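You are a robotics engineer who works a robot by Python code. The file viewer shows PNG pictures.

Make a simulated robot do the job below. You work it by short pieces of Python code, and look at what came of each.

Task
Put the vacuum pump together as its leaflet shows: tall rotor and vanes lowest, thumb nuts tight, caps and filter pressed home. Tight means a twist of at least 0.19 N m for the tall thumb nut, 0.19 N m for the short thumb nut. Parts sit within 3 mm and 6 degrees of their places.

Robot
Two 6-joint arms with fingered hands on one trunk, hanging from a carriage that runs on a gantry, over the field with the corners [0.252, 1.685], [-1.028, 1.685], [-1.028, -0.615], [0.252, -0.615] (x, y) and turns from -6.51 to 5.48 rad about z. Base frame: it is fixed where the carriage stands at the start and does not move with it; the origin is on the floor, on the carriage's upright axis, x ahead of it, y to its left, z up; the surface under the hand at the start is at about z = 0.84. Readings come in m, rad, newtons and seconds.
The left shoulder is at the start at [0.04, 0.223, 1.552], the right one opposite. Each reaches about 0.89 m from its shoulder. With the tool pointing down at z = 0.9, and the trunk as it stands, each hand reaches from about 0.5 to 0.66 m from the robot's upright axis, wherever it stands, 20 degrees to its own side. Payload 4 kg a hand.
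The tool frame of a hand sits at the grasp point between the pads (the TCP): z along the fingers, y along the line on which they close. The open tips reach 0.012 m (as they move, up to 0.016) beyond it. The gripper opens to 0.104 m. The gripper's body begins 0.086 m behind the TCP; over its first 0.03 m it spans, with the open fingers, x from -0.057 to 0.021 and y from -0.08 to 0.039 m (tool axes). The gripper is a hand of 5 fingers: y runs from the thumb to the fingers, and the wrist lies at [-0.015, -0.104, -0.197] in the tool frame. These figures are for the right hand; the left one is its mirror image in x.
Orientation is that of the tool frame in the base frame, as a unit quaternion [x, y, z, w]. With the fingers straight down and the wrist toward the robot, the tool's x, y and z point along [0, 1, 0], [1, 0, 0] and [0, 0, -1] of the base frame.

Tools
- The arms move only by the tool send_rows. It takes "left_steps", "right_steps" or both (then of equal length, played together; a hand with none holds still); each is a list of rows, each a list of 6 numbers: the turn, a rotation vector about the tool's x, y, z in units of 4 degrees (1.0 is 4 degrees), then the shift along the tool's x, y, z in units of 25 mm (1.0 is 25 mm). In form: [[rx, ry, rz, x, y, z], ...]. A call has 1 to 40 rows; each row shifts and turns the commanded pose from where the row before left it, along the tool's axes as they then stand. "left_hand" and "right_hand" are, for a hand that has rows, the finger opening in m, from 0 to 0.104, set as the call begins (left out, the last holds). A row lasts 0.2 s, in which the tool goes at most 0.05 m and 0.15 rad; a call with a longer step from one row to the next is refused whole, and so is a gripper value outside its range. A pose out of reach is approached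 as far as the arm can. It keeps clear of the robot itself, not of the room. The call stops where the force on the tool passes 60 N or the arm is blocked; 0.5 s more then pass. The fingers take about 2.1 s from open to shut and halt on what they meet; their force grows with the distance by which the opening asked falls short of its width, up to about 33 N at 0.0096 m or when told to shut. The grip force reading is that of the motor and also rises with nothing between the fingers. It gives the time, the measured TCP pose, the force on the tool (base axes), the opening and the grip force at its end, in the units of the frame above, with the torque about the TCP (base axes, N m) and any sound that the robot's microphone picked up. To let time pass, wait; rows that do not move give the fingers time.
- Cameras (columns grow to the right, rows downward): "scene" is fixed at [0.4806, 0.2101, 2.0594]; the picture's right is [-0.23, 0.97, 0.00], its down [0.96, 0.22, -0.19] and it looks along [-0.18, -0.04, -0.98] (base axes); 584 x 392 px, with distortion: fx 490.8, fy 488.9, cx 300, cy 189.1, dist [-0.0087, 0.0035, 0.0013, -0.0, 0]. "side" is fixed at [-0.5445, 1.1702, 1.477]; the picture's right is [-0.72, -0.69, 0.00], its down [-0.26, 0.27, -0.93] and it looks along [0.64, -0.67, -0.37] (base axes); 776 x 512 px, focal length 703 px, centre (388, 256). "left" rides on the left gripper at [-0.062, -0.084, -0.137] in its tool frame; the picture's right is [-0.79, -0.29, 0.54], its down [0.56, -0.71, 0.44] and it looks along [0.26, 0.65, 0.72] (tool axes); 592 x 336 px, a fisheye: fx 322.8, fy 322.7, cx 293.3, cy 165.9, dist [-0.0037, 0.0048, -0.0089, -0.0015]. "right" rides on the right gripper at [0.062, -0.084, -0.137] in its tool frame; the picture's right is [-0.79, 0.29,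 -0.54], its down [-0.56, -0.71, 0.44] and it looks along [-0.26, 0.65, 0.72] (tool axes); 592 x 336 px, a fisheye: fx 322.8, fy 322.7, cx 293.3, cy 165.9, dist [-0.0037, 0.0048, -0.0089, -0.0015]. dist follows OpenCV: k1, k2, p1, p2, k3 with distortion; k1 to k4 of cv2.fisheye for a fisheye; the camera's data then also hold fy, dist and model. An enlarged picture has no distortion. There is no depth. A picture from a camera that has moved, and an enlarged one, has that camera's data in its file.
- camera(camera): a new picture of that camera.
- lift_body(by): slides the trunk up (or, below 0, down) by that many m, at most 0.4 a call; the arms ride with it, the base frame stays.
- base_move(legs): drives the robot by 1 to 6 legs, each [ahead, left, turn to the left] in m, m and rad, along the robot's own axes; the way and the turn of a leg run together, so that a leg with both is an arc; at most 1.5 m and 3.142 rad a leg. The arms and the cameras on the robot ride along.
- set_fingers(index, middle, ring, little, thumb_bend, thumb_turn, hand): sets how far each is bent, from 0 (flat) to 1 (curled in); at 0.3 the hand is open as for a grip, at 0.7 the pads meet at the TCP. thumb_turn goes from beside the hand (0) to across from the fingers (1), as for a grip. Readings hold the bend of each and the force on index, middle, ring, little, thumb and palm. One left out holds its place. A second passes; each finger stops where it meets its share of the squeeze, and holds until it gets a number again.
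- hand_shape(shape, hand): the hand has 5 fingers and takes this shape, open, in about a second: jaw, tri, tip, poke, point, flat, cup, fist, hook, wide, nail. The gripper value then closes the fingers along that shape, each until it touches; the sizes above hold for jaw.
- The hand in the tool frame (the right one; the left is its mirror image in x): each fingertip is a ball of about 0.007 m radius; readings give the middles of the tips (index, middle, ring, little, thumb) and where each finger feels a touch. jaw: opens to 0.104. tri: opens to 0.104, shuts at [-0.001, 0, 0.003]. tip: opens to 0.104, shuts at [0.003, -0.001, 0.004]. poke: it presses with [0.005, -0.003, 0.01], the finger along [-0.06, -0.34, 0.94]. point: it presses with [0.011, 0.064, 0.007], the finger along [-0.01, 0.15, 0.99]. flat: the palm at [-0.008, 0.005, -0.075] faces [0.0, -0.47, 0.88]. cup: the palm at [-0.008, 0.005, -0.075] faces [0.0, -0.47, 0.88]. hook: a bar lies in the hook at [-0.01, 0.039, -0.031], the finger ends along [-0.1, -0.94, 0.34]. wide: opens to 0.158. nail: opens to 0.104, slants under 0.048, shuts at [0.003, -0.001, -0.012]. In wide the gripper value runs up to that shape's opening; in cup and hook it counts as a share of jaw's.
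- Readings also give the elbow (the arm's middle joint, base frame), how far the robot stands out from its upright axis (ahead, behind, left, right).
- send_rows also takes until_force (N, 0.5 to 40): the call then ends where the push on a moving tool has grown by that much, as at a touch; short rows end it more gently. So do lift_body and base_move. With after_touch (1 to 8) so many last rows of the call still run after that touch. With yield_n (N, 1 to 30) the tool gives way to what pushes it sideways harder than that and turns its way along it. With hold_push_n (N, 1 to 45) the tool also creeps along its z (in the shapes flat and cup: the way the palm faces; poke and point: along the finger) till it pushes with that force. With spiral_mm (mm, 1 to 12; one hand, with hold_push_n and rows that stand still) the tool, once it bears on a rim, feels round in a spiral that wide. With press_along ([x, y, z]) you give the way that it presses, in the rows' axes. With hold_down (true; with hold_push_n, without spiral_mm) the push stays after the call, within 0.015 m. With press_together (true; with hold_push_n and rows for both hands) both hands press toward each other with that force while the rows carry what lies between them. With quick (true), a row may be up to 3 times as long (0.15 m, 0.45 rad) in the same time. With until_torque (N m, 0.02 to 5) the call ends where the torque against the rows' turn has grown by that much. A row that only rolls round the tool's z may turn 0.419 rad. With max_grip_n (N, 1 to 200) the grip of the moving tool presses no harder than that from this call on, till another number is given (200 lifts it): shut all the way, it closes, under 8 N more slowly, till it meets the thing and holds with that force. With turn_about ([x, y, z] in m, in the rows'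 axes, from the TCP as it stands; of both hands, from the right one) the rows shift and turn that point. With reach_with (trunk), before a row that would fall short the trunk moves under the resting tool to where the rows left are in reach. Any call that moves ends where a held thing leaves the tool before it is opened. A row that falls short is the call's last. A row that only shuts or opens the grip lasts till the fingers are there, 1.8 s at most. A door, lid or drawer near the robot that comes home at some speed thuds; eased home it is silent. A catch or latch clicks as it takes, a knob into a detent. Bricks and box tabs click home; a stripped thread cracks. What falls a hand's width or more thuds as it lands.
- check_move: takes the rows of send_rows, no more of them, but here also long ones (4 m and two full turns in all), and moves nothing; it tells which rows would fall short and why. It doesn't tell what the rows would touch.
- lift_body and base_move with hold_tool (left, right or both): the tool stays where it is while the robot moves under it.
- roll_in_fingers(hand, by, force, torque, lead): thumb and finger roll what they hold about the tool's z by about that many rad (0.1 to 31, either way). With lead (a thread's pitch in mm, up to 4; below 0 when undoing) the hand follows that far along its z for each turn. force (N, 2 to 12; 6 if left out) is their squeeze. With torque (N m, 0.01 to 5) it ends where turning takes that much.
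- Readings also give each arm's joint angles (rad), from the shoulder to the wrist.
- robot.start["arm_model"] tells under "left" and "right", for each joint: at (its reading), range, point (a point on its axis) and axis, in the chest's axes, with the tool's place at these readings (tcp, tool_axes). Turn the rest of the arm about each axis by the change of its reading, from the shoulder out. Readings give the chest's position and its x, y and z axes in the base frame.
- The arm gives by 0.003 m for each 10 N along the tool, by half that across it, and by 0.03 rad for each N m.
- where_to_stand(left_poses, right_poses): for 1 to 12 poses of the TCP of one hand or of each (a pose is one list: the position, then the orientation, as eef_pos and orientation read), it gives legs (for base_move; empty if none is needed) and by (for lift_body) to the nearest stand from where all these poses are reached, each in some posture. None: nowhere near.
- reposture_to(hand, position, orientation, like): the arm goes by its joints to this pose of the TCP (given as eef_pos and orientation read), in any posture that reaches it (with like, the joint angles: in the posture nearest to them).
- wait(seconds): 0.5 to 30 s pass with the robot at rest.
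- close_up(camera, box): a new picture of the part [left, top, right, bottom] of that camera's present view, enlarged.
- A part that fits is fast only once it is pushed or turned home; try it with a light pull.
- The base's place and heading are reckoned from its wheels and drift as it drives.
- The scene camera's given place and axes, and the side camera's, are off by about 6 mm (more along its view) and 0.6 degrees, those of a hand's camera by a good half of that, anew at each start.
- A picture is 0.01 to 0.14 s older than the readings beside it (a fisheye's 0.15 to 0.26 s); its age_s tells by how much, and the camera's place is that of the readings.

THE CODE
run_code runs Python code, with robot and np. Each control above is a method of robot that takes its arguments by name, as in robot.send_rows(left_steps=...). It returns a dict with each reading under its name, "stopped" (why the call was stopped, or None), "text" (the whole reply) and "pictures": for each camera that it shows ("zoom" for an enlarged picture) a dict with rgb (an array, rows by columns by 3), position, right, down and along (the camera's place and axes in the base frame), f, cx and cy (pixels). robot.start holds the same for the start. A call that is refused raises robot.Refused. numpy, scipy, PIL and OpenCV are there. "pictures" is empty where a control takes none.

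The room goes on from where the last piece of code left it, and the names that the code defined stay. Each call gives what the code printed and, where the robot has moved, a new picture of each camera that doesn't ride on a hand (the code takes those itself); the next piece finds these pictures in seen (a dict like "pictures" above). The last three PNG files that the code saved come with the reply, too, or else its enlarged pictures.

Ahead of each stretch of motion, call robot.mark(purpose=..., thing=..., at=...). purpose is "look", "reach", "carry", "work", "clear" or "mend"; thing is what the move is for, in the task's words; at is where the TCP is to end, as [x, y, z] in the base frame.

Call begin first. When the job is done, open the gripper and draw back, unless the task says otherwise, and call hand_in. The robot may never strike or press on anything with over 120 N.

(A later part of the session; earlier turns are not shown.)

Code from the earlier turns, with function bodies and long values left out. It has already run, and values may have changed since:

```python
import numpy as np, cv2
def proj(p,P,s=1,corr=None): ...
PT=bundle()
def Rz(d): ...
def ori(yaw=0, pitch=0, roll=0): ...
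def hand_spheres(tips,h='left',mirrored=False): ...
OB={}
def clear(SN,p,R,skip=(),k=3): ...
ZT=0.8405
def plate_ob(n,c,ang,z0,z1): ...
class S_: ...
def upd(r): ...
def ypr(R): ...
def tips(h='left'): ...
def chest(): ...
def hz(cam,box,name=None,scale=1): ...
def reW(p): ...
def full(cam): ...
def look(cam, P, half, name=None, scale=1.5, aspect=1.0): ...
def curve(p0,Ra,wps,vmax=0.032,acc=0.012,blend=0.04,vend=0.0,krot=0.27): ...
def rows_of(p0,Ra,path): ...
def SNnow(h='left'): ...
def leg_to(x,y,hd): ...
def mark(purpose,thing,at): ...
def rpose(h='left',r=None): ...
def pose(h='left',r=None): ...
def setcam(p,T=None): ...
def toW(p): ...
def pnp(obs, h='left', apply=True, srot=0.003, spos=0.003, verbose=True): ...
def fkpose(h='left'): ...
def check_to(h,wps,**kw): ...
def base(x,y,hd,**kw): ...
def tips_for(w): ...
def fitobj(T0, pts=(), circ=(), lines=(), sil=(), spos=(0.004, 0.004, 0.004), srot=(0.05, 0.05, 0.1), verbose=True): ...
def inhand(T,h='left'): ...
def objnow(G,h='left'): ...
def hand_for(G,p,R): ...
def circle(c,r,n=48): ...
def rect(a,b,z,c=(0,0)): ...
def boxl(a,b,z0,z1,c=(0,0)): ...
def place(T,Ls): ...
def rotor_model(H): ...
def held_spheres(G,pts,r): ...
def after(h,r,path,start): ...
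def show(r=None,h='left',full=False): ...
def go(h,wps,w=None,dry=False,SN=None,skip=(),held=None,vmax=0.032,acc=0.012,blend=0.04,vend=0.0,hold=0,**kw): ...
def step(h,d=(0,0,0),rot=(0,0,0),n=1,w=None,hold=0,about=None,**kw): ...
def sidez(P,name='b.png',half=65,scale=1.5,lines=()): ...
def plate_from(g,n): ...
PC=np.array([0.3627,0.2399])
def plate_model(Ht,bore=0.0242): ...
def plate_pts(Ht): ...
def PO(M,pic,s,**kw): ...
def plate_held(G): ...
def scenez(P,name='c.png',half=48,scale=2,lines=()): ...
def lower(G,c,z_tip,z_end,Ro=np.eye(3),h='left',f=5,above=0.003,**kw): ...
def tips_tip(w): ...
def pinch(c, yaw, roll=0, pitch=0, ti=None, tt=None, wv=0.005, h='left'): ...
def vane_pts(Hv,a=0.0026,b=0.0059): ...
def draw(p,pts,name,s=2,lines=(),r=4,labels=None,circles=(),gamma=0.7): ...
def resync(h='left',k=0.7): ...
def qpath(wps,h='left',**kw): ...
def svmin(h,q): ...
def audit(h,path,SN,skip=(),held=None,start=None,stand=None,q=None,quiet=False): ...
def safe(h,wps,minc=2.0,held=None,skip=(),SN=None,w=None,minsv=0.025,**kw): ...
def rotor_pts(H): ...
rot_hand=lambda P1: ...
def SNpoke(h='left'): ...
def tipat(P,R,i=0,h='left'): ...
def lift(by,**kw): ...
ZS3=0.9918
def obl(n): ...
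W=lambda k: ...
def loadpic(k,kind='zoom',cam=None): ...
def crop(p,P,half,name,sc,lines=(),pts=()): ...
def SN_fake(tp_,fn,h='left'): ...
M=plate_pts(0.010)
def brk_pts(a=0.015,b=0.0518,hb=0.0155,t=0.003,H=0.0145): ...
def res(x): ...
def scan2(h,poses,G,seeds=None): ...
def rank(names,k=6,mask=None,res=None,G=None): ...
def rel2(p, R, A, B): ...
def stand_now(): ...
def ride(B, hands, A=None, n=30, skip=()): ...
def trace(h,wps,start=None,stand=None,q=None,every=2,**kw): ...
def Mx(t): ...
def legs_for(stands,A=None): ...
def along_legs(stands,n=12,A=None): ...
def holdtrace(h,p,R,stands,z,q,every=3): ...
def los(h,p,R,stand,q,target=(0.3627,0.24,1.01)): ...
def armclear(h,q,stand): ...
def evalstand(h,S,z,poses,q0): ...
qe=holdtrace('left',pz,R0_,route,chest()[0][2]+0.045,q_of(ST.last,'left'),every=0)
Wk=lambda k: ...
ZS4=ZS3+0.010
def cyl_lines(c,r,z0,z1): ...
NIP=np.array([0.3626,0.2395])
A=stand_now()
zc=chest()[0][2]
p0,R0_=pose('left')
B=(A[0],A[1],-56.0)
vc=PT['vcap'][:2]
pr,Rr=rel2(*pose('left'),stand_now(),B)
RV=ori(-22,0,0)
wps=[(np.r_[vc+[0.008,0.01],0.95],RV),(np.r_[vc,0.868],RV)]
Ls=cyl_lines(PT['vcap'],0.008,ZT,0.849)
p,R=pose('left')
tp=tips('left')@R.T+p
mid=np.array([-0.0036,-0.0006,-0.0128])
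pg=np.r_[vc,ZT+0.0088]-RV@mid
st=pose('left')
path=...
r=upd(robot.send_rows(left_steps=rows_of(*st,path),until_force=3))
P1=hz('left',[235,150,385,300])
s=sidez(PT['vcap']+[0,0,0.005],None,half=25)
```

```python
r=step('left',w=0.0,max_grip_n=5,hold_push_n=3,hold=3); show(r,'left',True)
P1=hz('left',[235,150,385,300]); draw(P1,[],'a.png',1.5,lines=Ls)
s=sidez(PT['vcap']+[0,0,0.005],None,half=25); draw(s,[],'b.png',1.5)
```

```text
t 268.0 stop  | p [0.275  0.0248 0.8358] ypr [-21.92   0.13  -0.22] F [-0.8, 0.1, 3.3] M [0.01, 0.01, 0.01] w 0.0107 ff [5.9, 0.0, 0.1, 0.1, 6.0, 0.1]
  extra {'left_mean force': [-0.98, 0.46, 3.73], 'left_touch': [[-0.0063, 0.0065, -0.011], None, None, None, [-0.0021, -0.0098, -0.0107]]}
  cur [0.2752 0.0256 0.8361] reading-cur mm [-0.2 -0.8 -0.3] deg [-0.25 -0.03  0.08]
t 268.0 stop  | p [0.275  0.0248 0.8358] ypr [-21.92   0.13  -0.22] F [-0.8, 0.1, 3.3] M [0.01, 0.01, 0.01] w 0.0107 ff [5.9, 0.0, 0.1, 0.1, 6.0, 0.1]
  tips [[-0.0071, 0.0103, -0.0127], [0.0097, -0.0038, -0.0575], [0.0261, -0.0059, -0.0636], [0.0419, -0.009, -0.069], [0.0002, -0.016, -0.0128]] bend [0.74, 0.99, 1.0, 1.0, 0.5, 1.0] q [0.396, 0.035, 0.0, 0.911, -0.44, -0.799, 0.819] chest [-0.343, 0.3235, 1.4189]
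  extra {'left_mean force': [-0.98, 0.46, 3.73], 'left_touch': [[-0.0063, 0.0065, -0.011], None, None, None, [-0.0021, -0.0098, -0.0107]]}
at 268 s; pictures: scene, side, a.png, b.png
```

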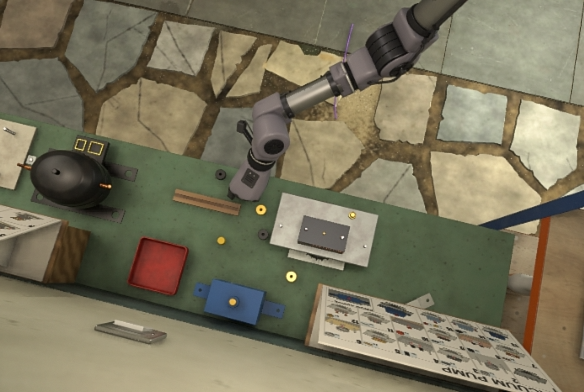

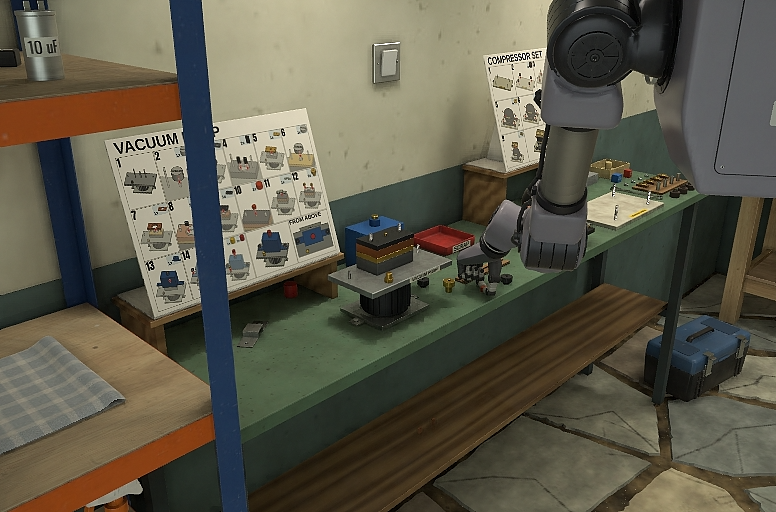

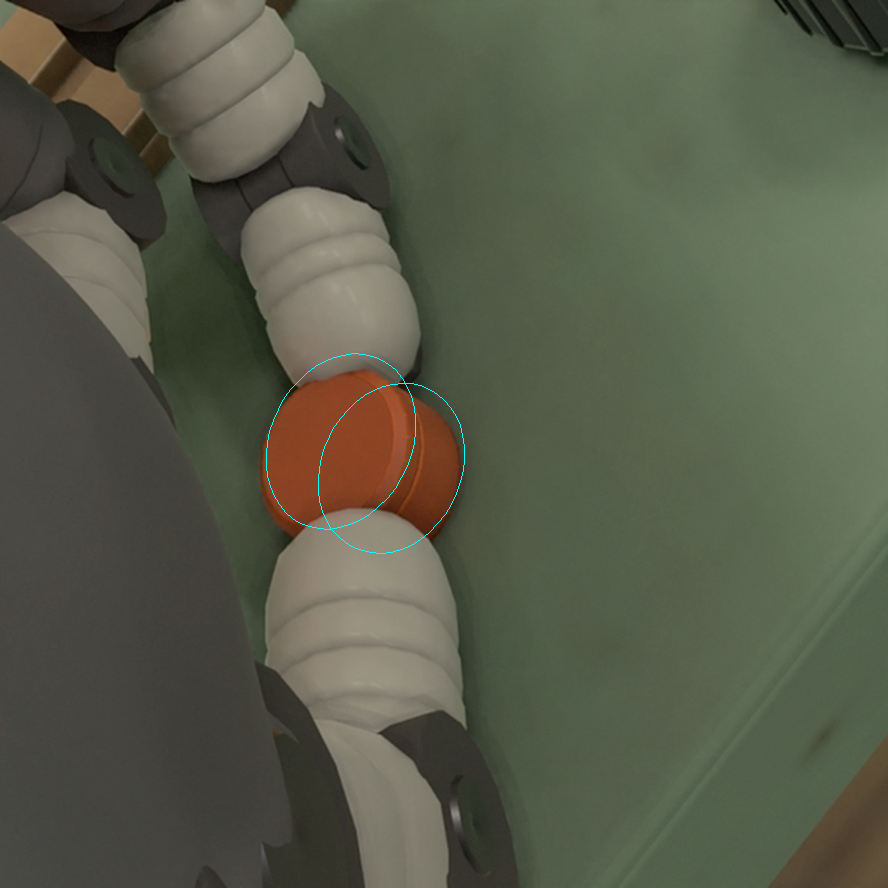

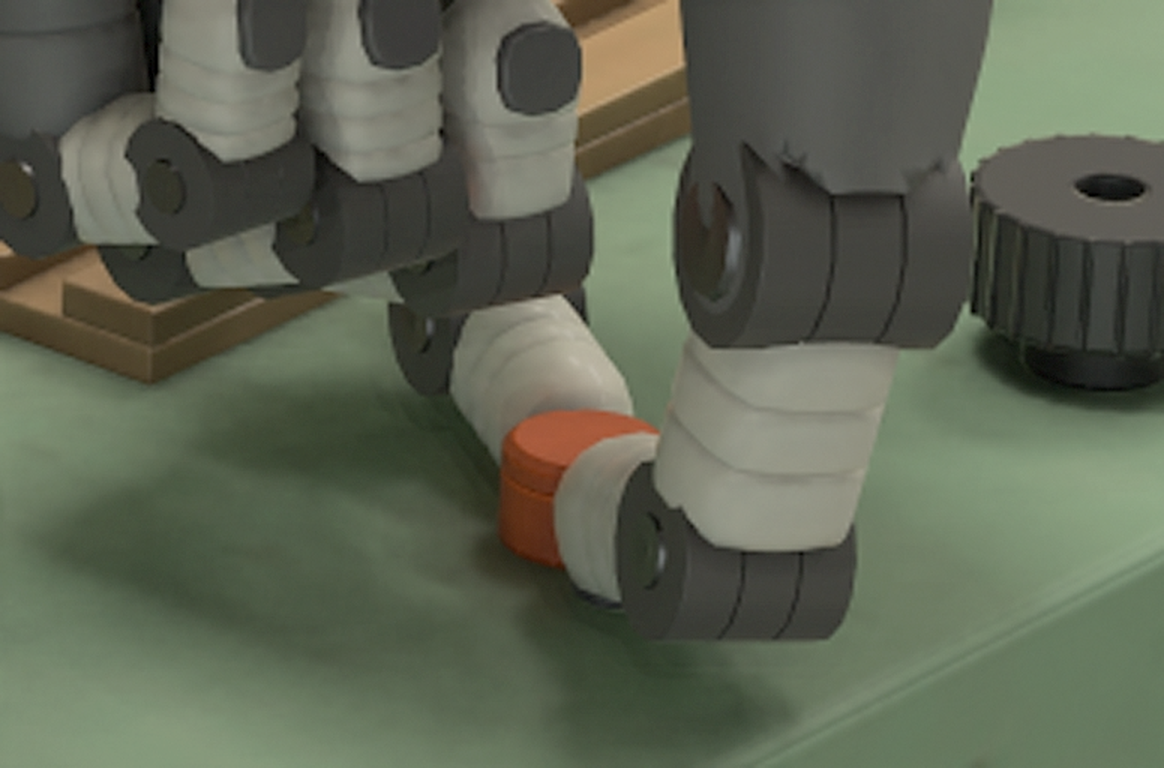

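```python
Tc=(np.r_[vc+[-0.0009,0.0011],ZT-0.0003],np.eye(3)); G=inhand(Tc); print(G[0]); OB.pop('vcap')
p0,R0_=pose('left'); st=(p0,R0_)
pa,Ra=hand_for(G,[*NIP,ZS4+0.006+0.005],Rz(12))
mark('carry','valve cap',pa)
path=[(p0+[0,0,z],R0_) for z in (0.003,0.009,0.017,0.025,0.033)]
r=upd(robot.send_rows(left_steps=rows_of(*st,path)+[[0.]*6]*2)); after('left',r,path,st)
CAPL=[circle([0,0,0],0.008),circle([0,0,0.009],0.008)]
P1=hz('left',[235,150,385,300]); draw(P1,[],'a.png',1.5,lines=place(objnow(G),CAPL))
s=sidez(objnow(G)[0]+[0,0,0.005],None,half=25); draw(s,[],'b.png',1.5,lines=place(objnow(G),CAPL))
```

```text
[-0.0029 -0.0018 -0.0041]
t 269.5 stop  | p [0.2736 0.0258 0.8669] ypr [-22.02   0.16   0.03] F [-0.4, 0.2, -0.3] M [0.0, -0.01, -0.03] w 0.0101 ff [3.5, 0.0, 0.0, 0.0, 3.6, 0.0]
  extra {'left_mean force': [0.17, 0.36, -0.01], 'left_touch': [[-0.0056, 0.0055, -0.0125], None, None, None, [-0.0011, -0.0096, -0.0128]]}
  cur [0.2752 0.0256 0.8691] reading-cur mm [-1.6  0.2 -2.2] deg [-0.03 -0.16 -0.02]
at 270 s; pictures: scene, side, a.png, b.png
```

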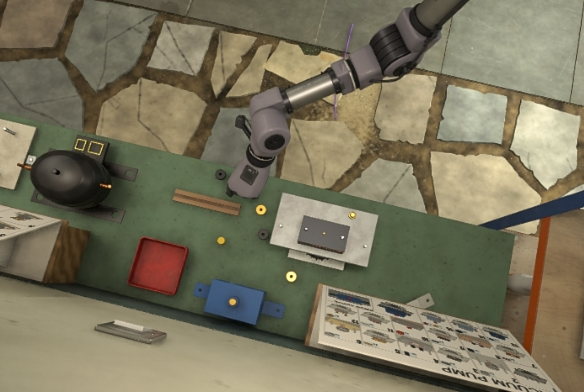

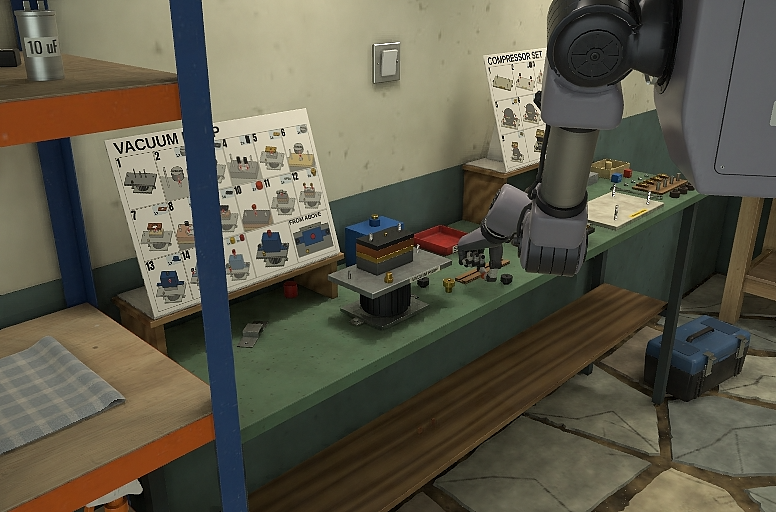

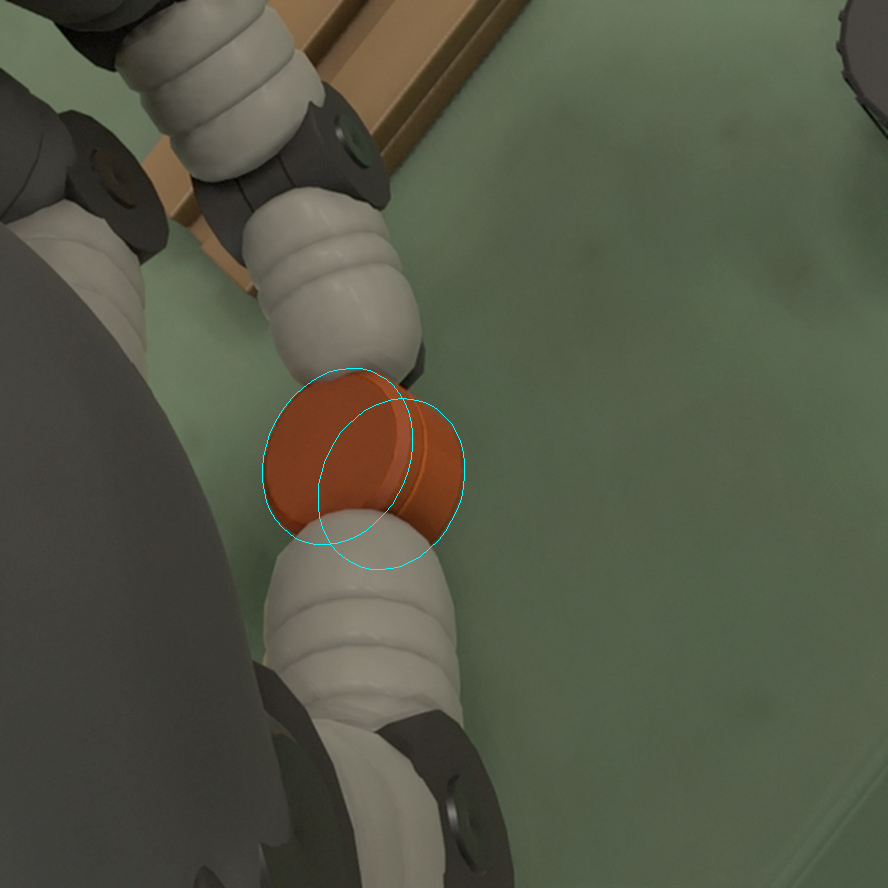

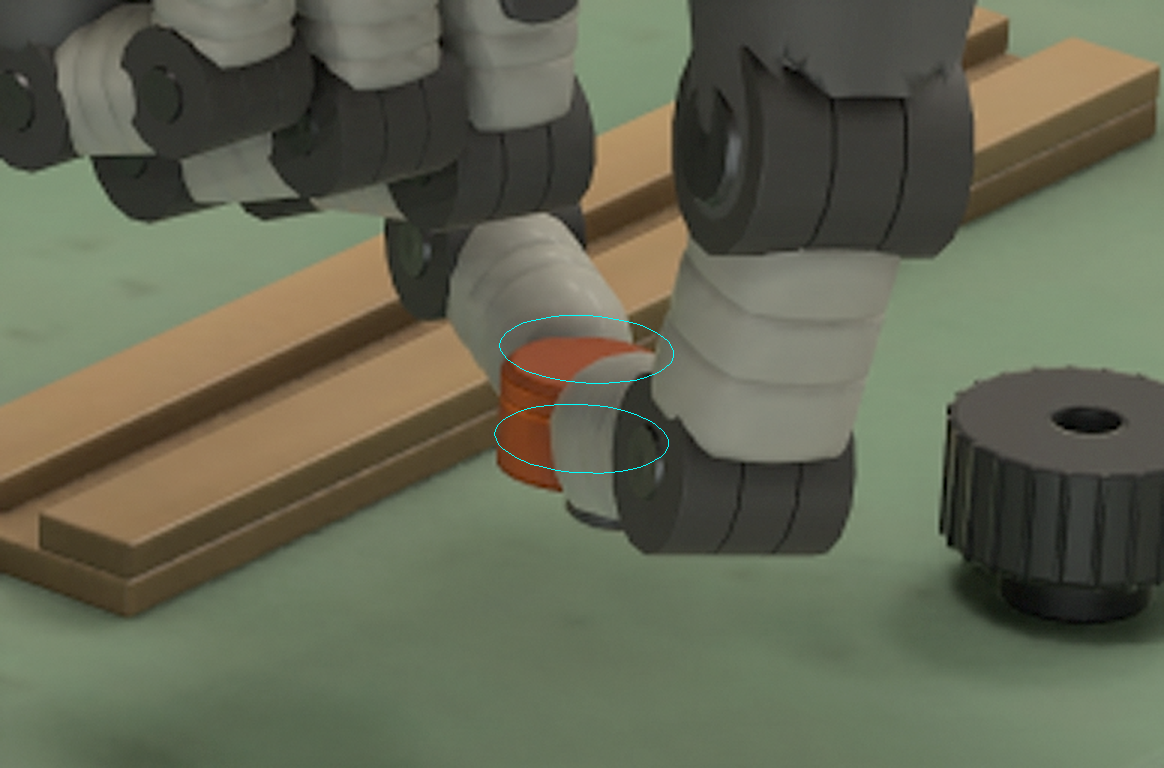

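```python
resync('left',1.0)
def SN_nail(h='left'):
    S,N=SNnow(h); S=S.copy(); sg=1 if h=='left' else -1; t=tips(h)
    keep=[i for i,n in enumerate(N) if n[0]!='t']; S=S[keep]; N=[N[i] for i in keep]
    ch=np.array([[sg*-0.005,-0.030,-0.095,0.018],[sg*-0.003,t[4][1]-0.022,-0.047,0.014],[t[4][0],t[4][1]-0.018,-0.015,0.0115],[*t[4],0.0085]])
    add=[ch[j]*(1-u)+ch[j+1]*u for j in range(3) for u in np.linspace(0,1,5)]
    return np.vstack([S,add]),N+['th']*len(add)
SNn=SN_nail()
A=stand_now(); B=(A[0],A[1],-44.0)
RN=ori(-32,0,0); Ro=RN@G[1]; pa=np.r_[NIP,ZS4+0.011]-RN@G[0]; pseat=pa-[0,0,0.011]
print(clear(SNn,pseat,RN,skip=['stack','shaft']))
pe=pa+[0,0,0.022]; ps,Rs=rel2(pe,RN,B,A); print(ps)
p0,R0_=pose('left')
mark('carry','valve cap',pa)
r=safe('left',[(p0+[0.005,0.005,0.09],ori(-33,0,0)),(ps,Rs)],SN=SNn,blend=0.07,vmax=0.028,acc=0.008,minc=4)
o=ride(B,{'left':(*pose('left'),SNn)})
assert o['left'][0][0]>5
base(*B)
r=go('left',[(pa,RN)],vmax=0.01,acc=0.005,hold=2)
P1=hz('left',[235,150,405,320]); draw(P1,[PT['tallR'],PT['tallL'],[*NIP,ZS4+0.0057]],'a.png',1.5,lines=place(objnow(G),CAPL))
s=sidez([*NIP,ZS4+0.01],None,half=25); draw(s,[],'b.png',1.5,lines=place(objnow(G),CAPL))
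```

```text
[(17.1, 'studR', 'i2'), (18.0, 'studL', 'th'), (57.6, 'inlet', 'th')]
[0.3331 0.0957 1.0307]
rows 12 ik err 0.0000 margin 0.21 dq 0.09 sv 0.105@0 clear [(31.1, 'table', 'th', 0), (37.7, 'vrack', 'i2', 0), (40.5, 'nutT1', 'r1', 0), (45.8, 'nutS1', 'i2', 0)] arm (119.8, 'plate', 'arm')
t 272.2 stop  | p [0.3342 0.0962 1.0313] ypr [-43.84   0.04   0.11] F [-0.7, 0.5, 0.6] M [0.0, -0.03, -0.01] w 0.01 ff [4.1, 0.0, 0.0, 0.1, 4.1, 0.0]
  extra {'left_touch': [[-0.0065, 0.0053, -0.0119], None, None, None, [-0.0009, -0.0103, -0.0131]]}
  cur [0.3331 0.0957 1.0307] reading-cur mm [1.1 0.5 0.6] deg [ 0.04 -0.11  0.14]
left [(18.3, 'studR', 'iT'), (28.8, 'studL', 'th'), (32.4, 'stack', 'th')] mid [0.354 0.17  1.031] end [0.366 0.241 1.031] [-32.  -0.   0.]
t 273.6 stop  | p [0.3671 0.241  1.0313] ypr [-31.85   0.16   0.04] F [0.5, -0.4, 0.2] M [0.01, 0.01, -0.01] w 0.01 ff [4.1, 0.0, 0.0, 0.1, 4.1, 0.0]
  extra {'left_touch': [[-0.006, 0.0046, -0.0124], None, None, None, [-0.0008, -0.0102, -0.0132]]}
  chest (array([-0.343 ,  0.3236,  1.4196]), np.float64(-0.7674368702387401))
t 275.0 stop  | p [0.3657 0.2409 1.0092] ypr [-31.69   0.16   0.04] F [0.3, 0.3, -0.1] M [-0.03, 0.02, 0.02] w 0.01 ff [4.0, 0.1, 0.0, 0.0, 4.1, 0.0]
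  extra {'left_mean force': [-0.05, -0.22, -0.49], 'left_touch': [[-0.0059, 0.0055, -0.0126], None, None, None, [-0.0013, -0.01, -0.0133]]}
  cur [0.3657 0.241  1.0087] reading-cur mm [-0.  -0.1  0.5] deg [-0.04 -0.16  0.31]
at 275 s; pictures: scene, side, a.png, b.png
```

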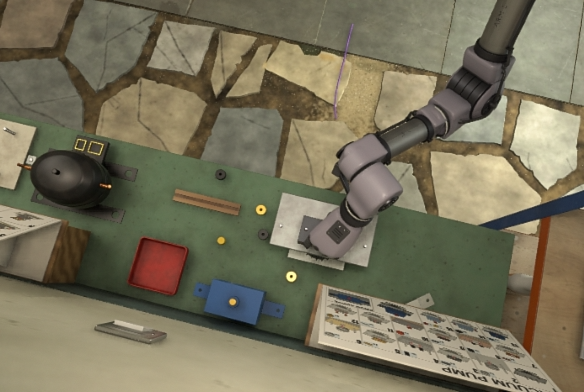

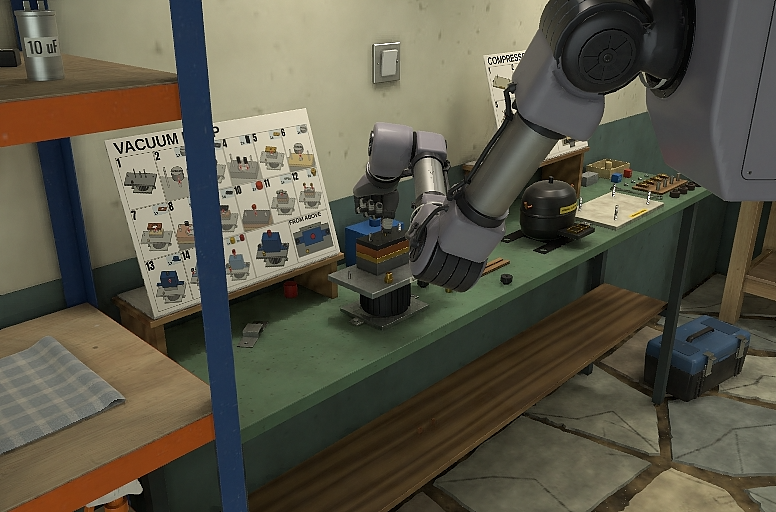

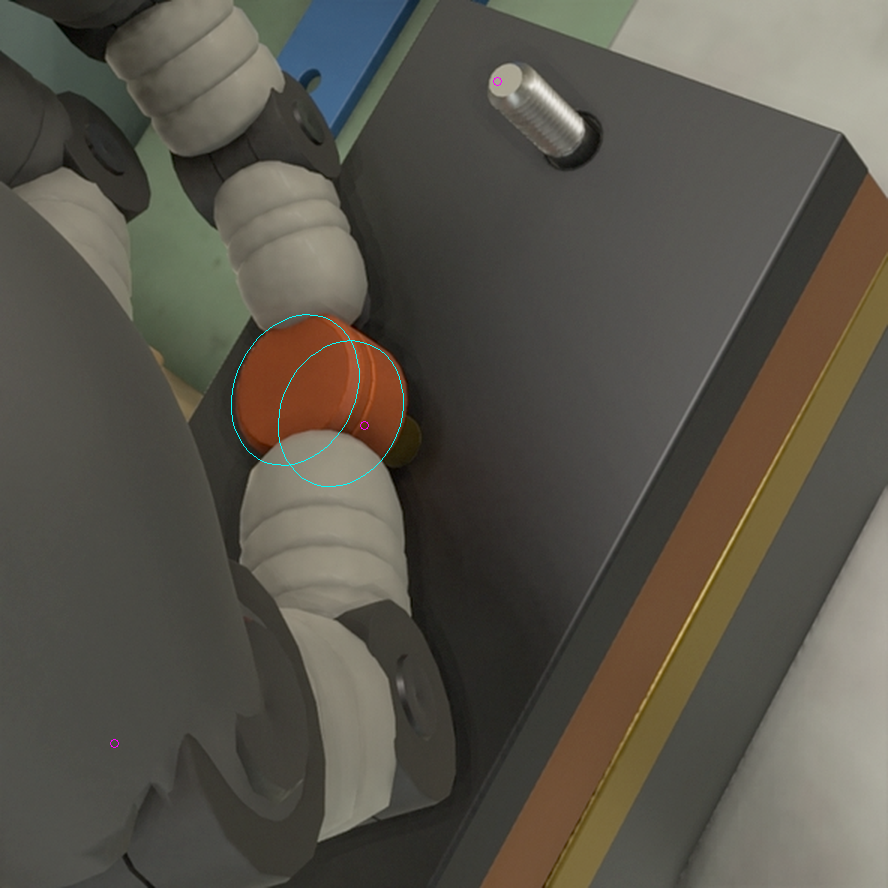

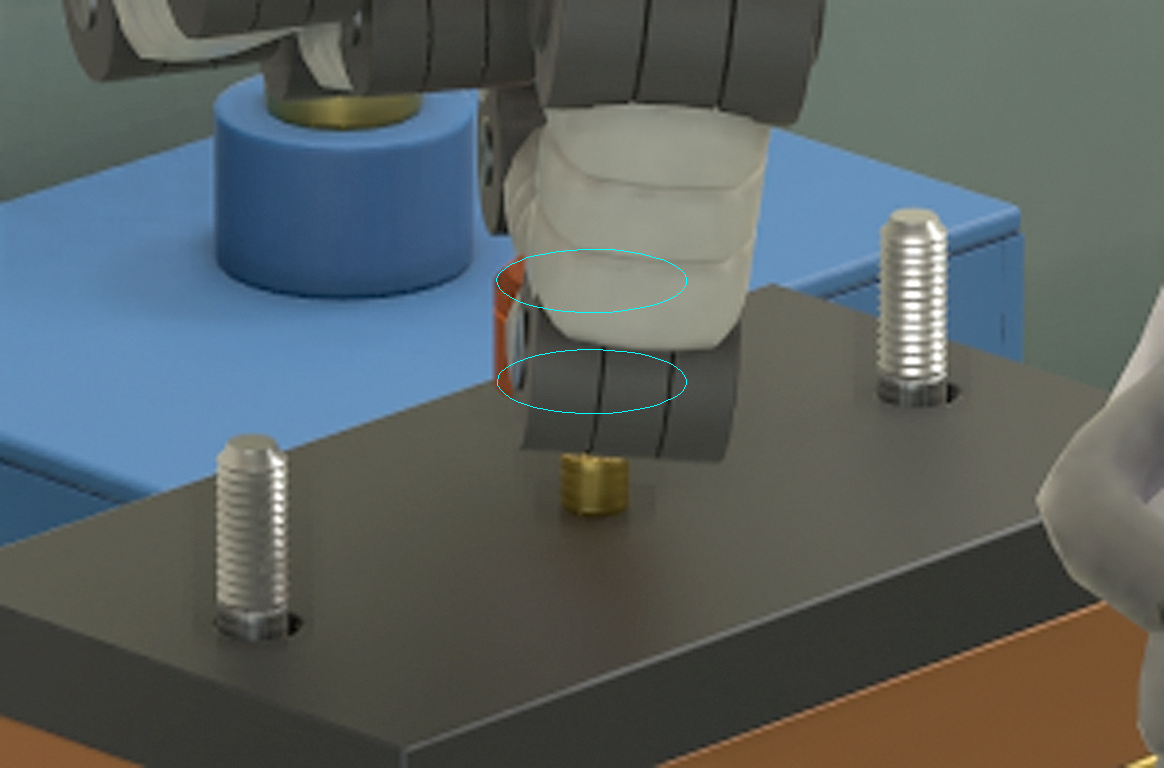

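```python
Tp=fitobj((np.r_[PC,ZS3],np.eye(3)),pts=PO(M,s,1.5,FL=(404,749),BR=(774,283),C=(595.5,505)),spos=(0.001,0.001,0.0002),srot=(0.001,0.001,0.01))
for k in('FR','FL','BR','BL','C'): PT['k'+k]=Tp[0]+Tp[1]@np.array(M[k])
T=pnp([(P1,1.5,dict(tallR=(508,78),kFR=(841,133)))],spos=np.array([0.002,0.002,0.0005]),srot=0.002)
P1b=hz('left',[265,195,325,255]); setcam(P1b)
draw(P1b,[],'a.png',1.5,lines=place(objnow(G),CAPL)+[circle(PT['kC'],0.0029)]); draw(P1b,[],'c.png',1.5)
print(objnow(G)[0],PT['kC'])
```

```text
fit p [0.362  0.2396 0.9918] rot deg [0.   0.   0.02] sd [0.39 0.4  0.18] [0.05 0.06 0.14] res [0.  0.1 0.1]
pnp shift mm [0.75 0.56 0.14] deg [-0.02  0.01  0.02] vs reading [ 0.8  0.7 -0.4] [ 0.03  0.16 -0.29] [('tallR', 0.33), ('kFR', 0.32)]
[0.3634 0.2401 1.0129] [0.362  0.2396 1.0018]
at 275 s; pictures: a.png, c.png
```

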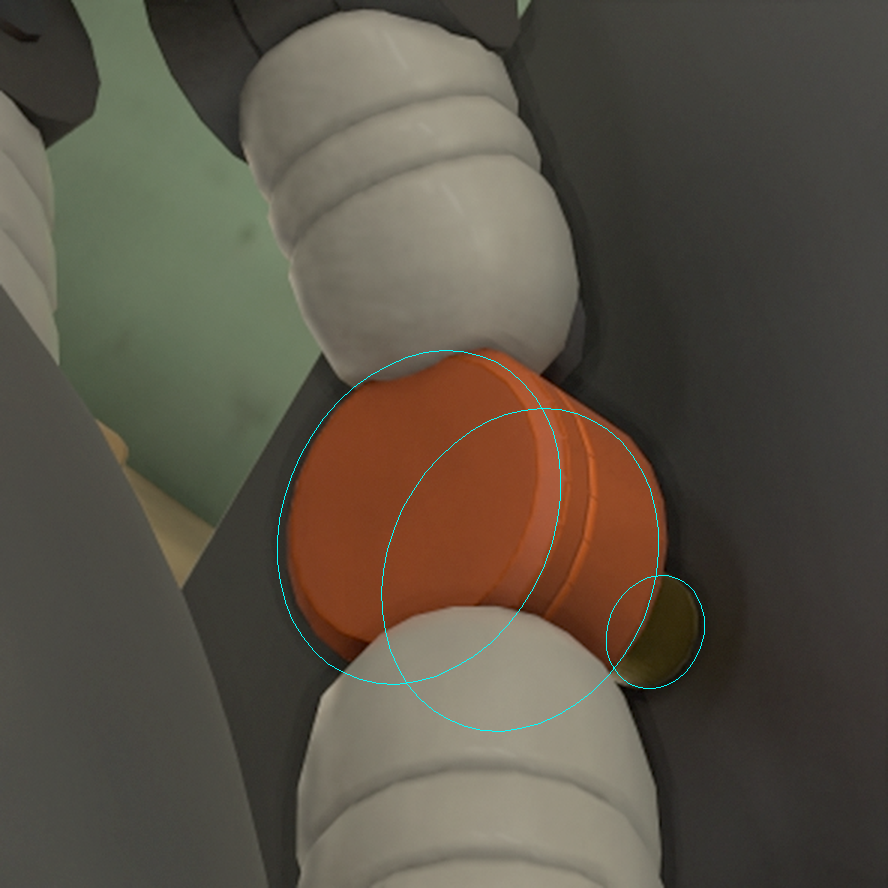

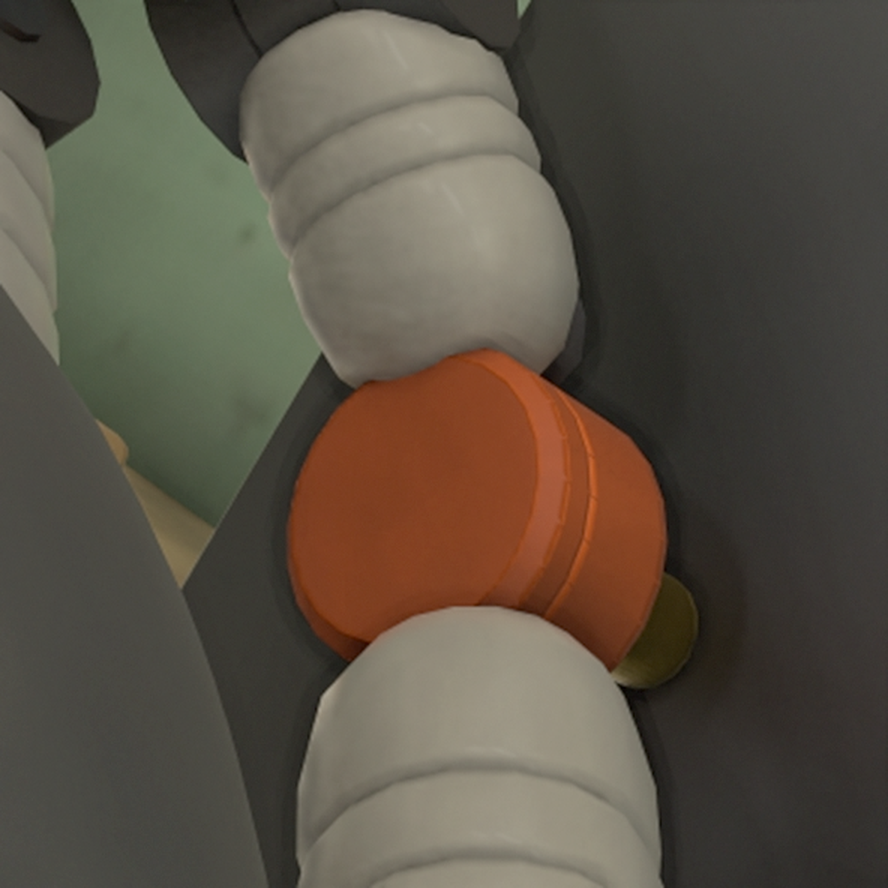

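```python
To=fitobj(objnow(G),circ=[(P1b,1.5,(0,0,0.009),0.0071,[(460,356),(510,395),(534,450),(536,500),(518,560),(485,600),(355,642),(310,600),(290,530),(305,455),(345,397)]),(P1b,1.5,(0,0,0.0004),0.008,[(640,455),(662,500),(666,545),(650,615),(615,668)])],sil=[(P1b,1.5,(0,0,0),0.008,[(545,378),(620,432)]),(s,1.5,(0,0,0),0.008,[(494,300),(494,370)])],spos=(0.002,0.002,0.0007),srot=(0.05,0.05,0.001))
Tn=fitobj((PT['kC'],np.eye(3)),circ=[(P1b,1.5,(0,0,0),0.0029,[(680,582),(698,615),(690,655),(660,683),(630,686)])],sil=[(s,1.5,(0,0,0),0.0029,[(561,490),(630,490)])],spos=(0.002,0.002,0.0001),srot=(1e-4,1e-4,1e-4))
draw(P1b,[],'a.png',1.5,lines=place(To,[circle([0,0,0.0004],0.008),circle([0,0,0.009],0.0071)])+[circle(Tn[0],0.0029)])
```

```text
fit p [0.3627 0.2396 1.0138] rot deg [ 0.24  2.77 -9.98] sd [0.23 0.15 0.28] [1.15 1.1  0.06] res [ 0.1 -0.3 -0.3 -0.1  0.  -0.1 -0.1 -0.1  0.2  0.4  0.4  0.   0.3  0.5  0.6  0.5  0.1 -0.2 -0.1  0.1]
fit p [0.3622 0.2397 1.0018] rot deg [0. 0. 0.] sd [0.14 0.11 0.1 ] [0.01 0.01 0.01] res [-0.1 -0.1 -0.1 -0.1  0.1 -0.1  0.2]
at 275 s; pictures: a.png
```

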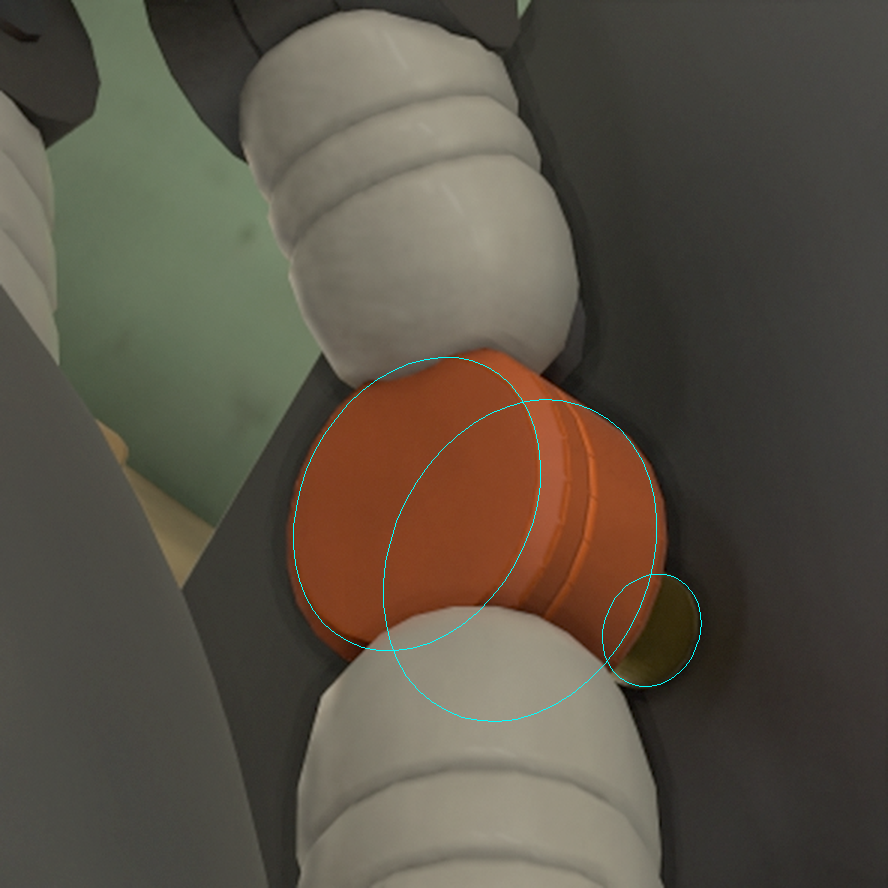

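```python
NIP=np.array([0.3622,0.2397]); G=inhand((np.array([0.3630,0.2398,1.0129]),np.eye(3)))
pa,Ra=hand_for(G,[*NIP,ZS4+0.008],np.eye(3)); st=pose('left')
path=[(pa+[0,0,0.0025],Ra),(pa,Ra)]+[(pa-[0,0,0.001*k],Ra) for k in range(1,11)]
mark('work','valve cap',pa-[0,0,0.008])
r=upd(robot.send_rows(left_steps=rows_of(*st,path),until_force=4)); after('left',r,path,st); print(objnow(G)[0]-[*NIP,ZS4])
P1b=hz('left',[255,185,345,275]); draw(P1b,[],'a.png',1.5,lines=place(objnow(G),CAPL)+[circle([*NIP,ZS4],0.008)])
s=sidez([*NIP,ZS4+0.01],None,half=25); draw(s,[],'b.png',1.5,lines=cyl_lines(NIP,0.008,ZS4,ZS4+0.009))
```

```text
t 277.9 stop  | p [0.3649 0.2397 0.9977] ypr [-31.69   0.16   0.04] F [-0.4, 0.0, 3.9] M [-0.01, 0.02, 0.0] w 0.0112 ff [3.7, 0.0, 0.0, 0.0, 4.6, 0.1]
  extra {'left_touch': [[-0.0066, 0.0051, -0.0122], None, None, None, [0.0001, -0.0103, -0.0121]]}
  cur [0.3657 0.2415 0.9957] reading-cur mm [-0.8 -1.8  2. ] deg [-0.03 -0.16  0.29]
[ 0.     0.    -0.002]
at 278 s; pictures: scene, side, a.png, b.png
```

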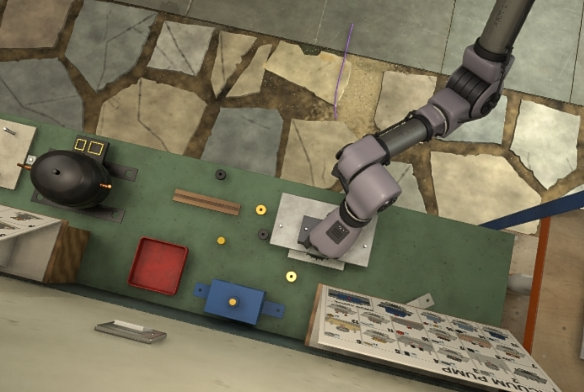

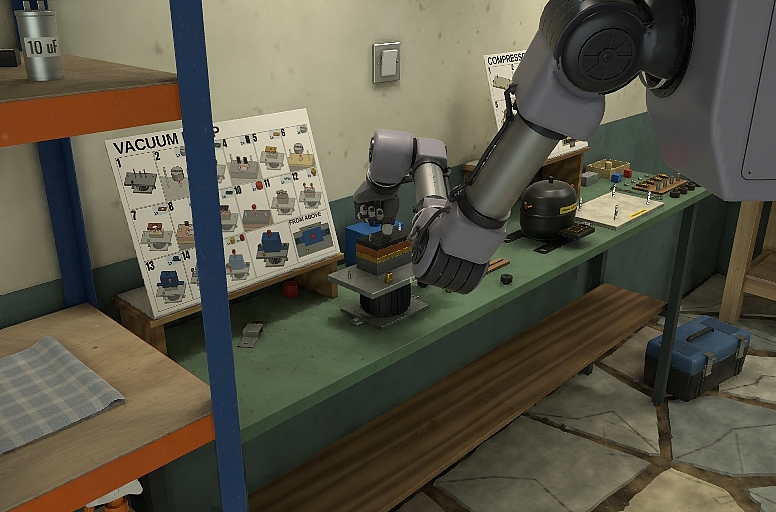

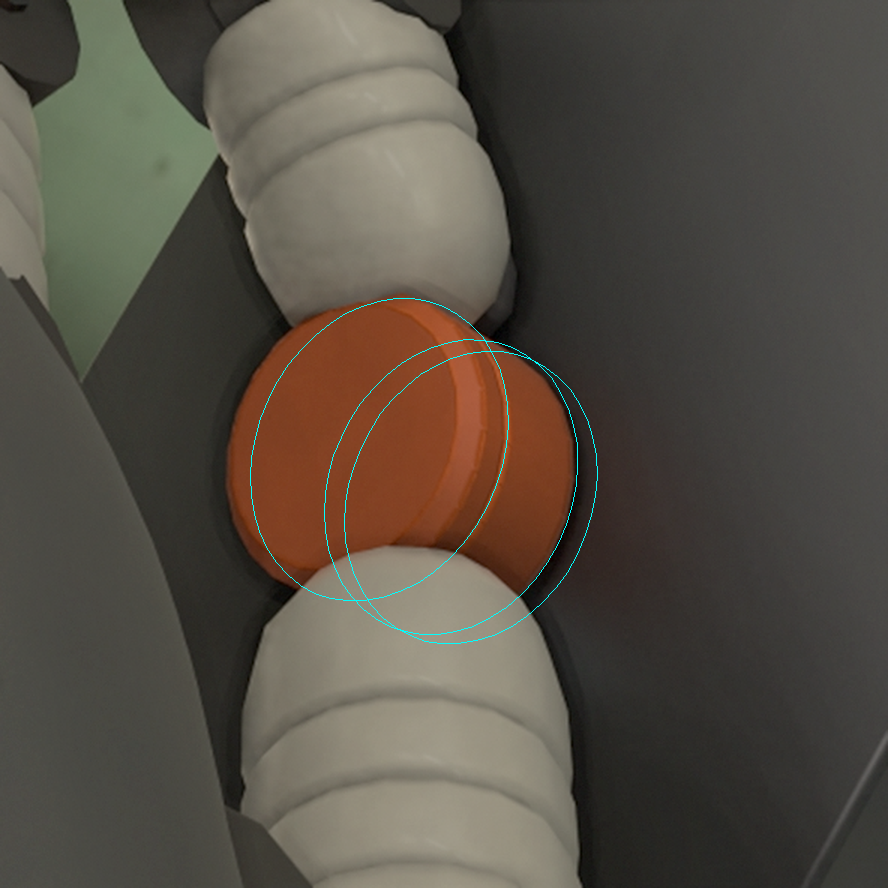

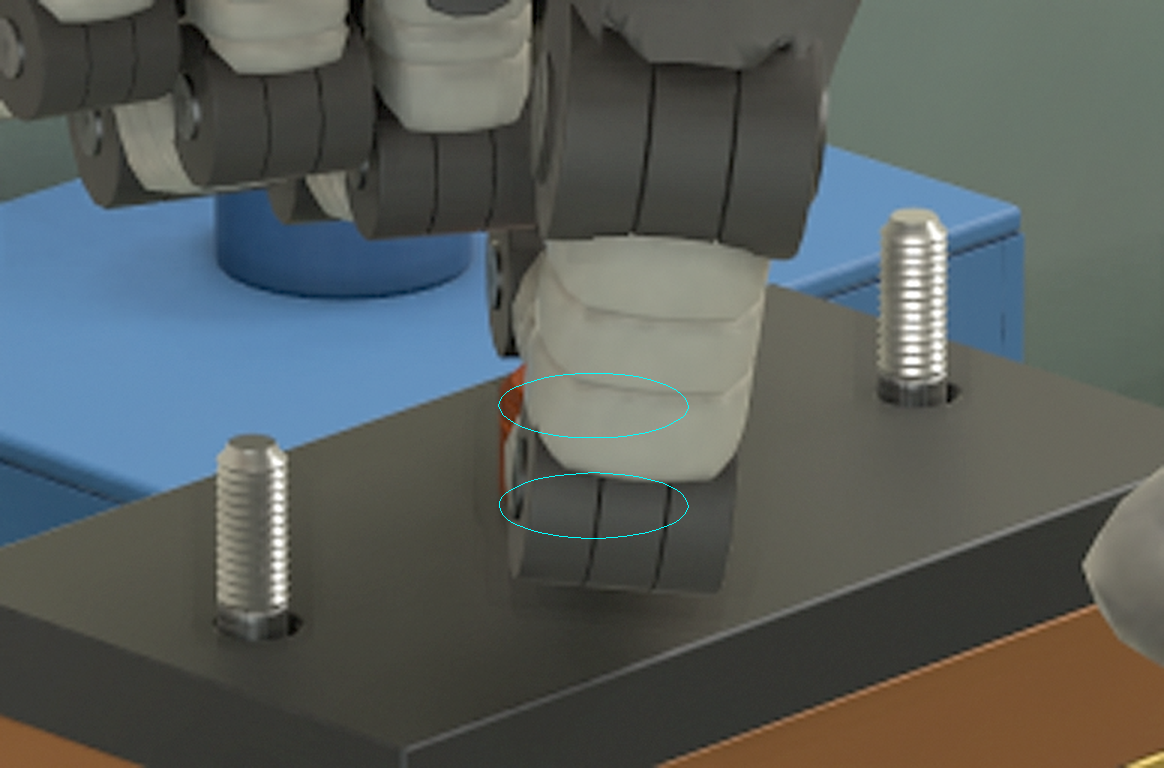

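```python
resync('left',0.7)
p0,R0_=pose('left')
RK=ori(-20,17,0); TK=np.array([-0.0057,0.0,0.0043]); cK=np.r_[NIP,ZS4+0.0115+0.0065]
ph=cK+[0,0,0.012]-RK@TK
mark('clear','valve cap',p0+[0,0,0.02])
r=step('left',d=(0,0,0.001),w=0.027,max_grip_n=200,hold=1)
r=go('left',[(p0+[0,0,0.022],R0_),(ph,RK)],vmax=0.025,blend=0.015)
mark('work','valve cap',cK-RK@TK)
r=upd(robot.hand_shape(shape='poke',hand='left'))
r=go('left',[(ph-[0,0,0.007],RK)],vmax=0.005,hold=2); show(r,'left',True)
p,R=pose('left')
P1b=hz('left',[255,185,385,315]); draw(P1b,[p+R@TK,PT['tallR'],PT['kFR']],'a.png',1.5,lines=cyl_lines(NIP,0.008,ZS4,ZS4+0.009))
s=sidez([*NIP,ZS4+0.01],None,half=20); draw(s,[p+R@TK],'b.png',1.5,lines=cyl_lines(NIP,0.008,ZS4,ZS4+0.009))
```

```text
t 278.8 stop  | p [0.3646 0.2412 0.9967] ypr [-31.69   0.16   0.04] F [-0.3, 0.1, 1.7] M [-0.02, 0.02, -0.04] w 0.0176 ff [0.9, 0.0, 0.0, 0.0, 0.5, 0.1]
  extra {'left_touch': [[-0.0068, 0.0116, -0.0065], None, None, None, [-0.0034, -0.0141, -0.006]], 'heard': 'snap'}
  cur [0.3651 0.2402 0.9981] reading-cur mm [-0.5  1.  -1.4] deg [-0.01 -0.08  0.15]
t 280.7 stop  | p [0.3628 0.2465 1.0345] ypr [-19.78  16.82   0.13] F [-0.4, -0.2, -1.0] M [-0.03, -0.03, -0.01] w 0.0267 ff [0.0, 0.0, 0.1, 0.0, 0.0, 0.0]
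  cur [0.363  0.2455 1.0359] reading-cur mm [-0.2  1.  -1.4] deg [0.17 0.13 0.26]
t 283.2 stop  | p [0.3624 0.2454 1.0282] ypr [-19.79  16.89   0.22] F [0.3, -0.7, 0.1] M [0.01, -0.02, 0.0] w 0.0 ff [0.0, 0.0, 0.0, 0.0, 0.0, 0.0]
  extra {'left_mean force': [0.18, 0.34, -0.5]}
  cur [0.363  0.2455 1.0289] reading-cur mm [-0.6 -0.1 -0.7] deg [0.24 0.03 0.27]
t 283.2 stop  | p [0.3624 0.2454 1.0282] ypr [-19.79  16.89   0.22] F [0.3, -0.7, 0.1] M [0.01, -0.02, 0.0] w 0.0 ff [0.0, 0.0, 0.0, 0.0, 0.0, 0.0]
  tips [[-0.0053, -0.0007, 0.0026], [0.0104, -0.0038, -0.0458], [0.0259, -0.0064, -0.0549], [0.0419, -0.01, -0.0619], [-0.0054, -0.0038, -0.0412]] bend [0.71, 0.93, 0.95, 0.96, 1.0, 1.0] q [0.129, 0.325, 0.0, 1.737, -0.112, -1.025, 0.538] chest [-0.343, 0.3236, 1.4189]
  extra {'left_mean force': [0.18, 0.34, -0.5]}
at 283 s; pictures: scene, side, a.png, b.png
```

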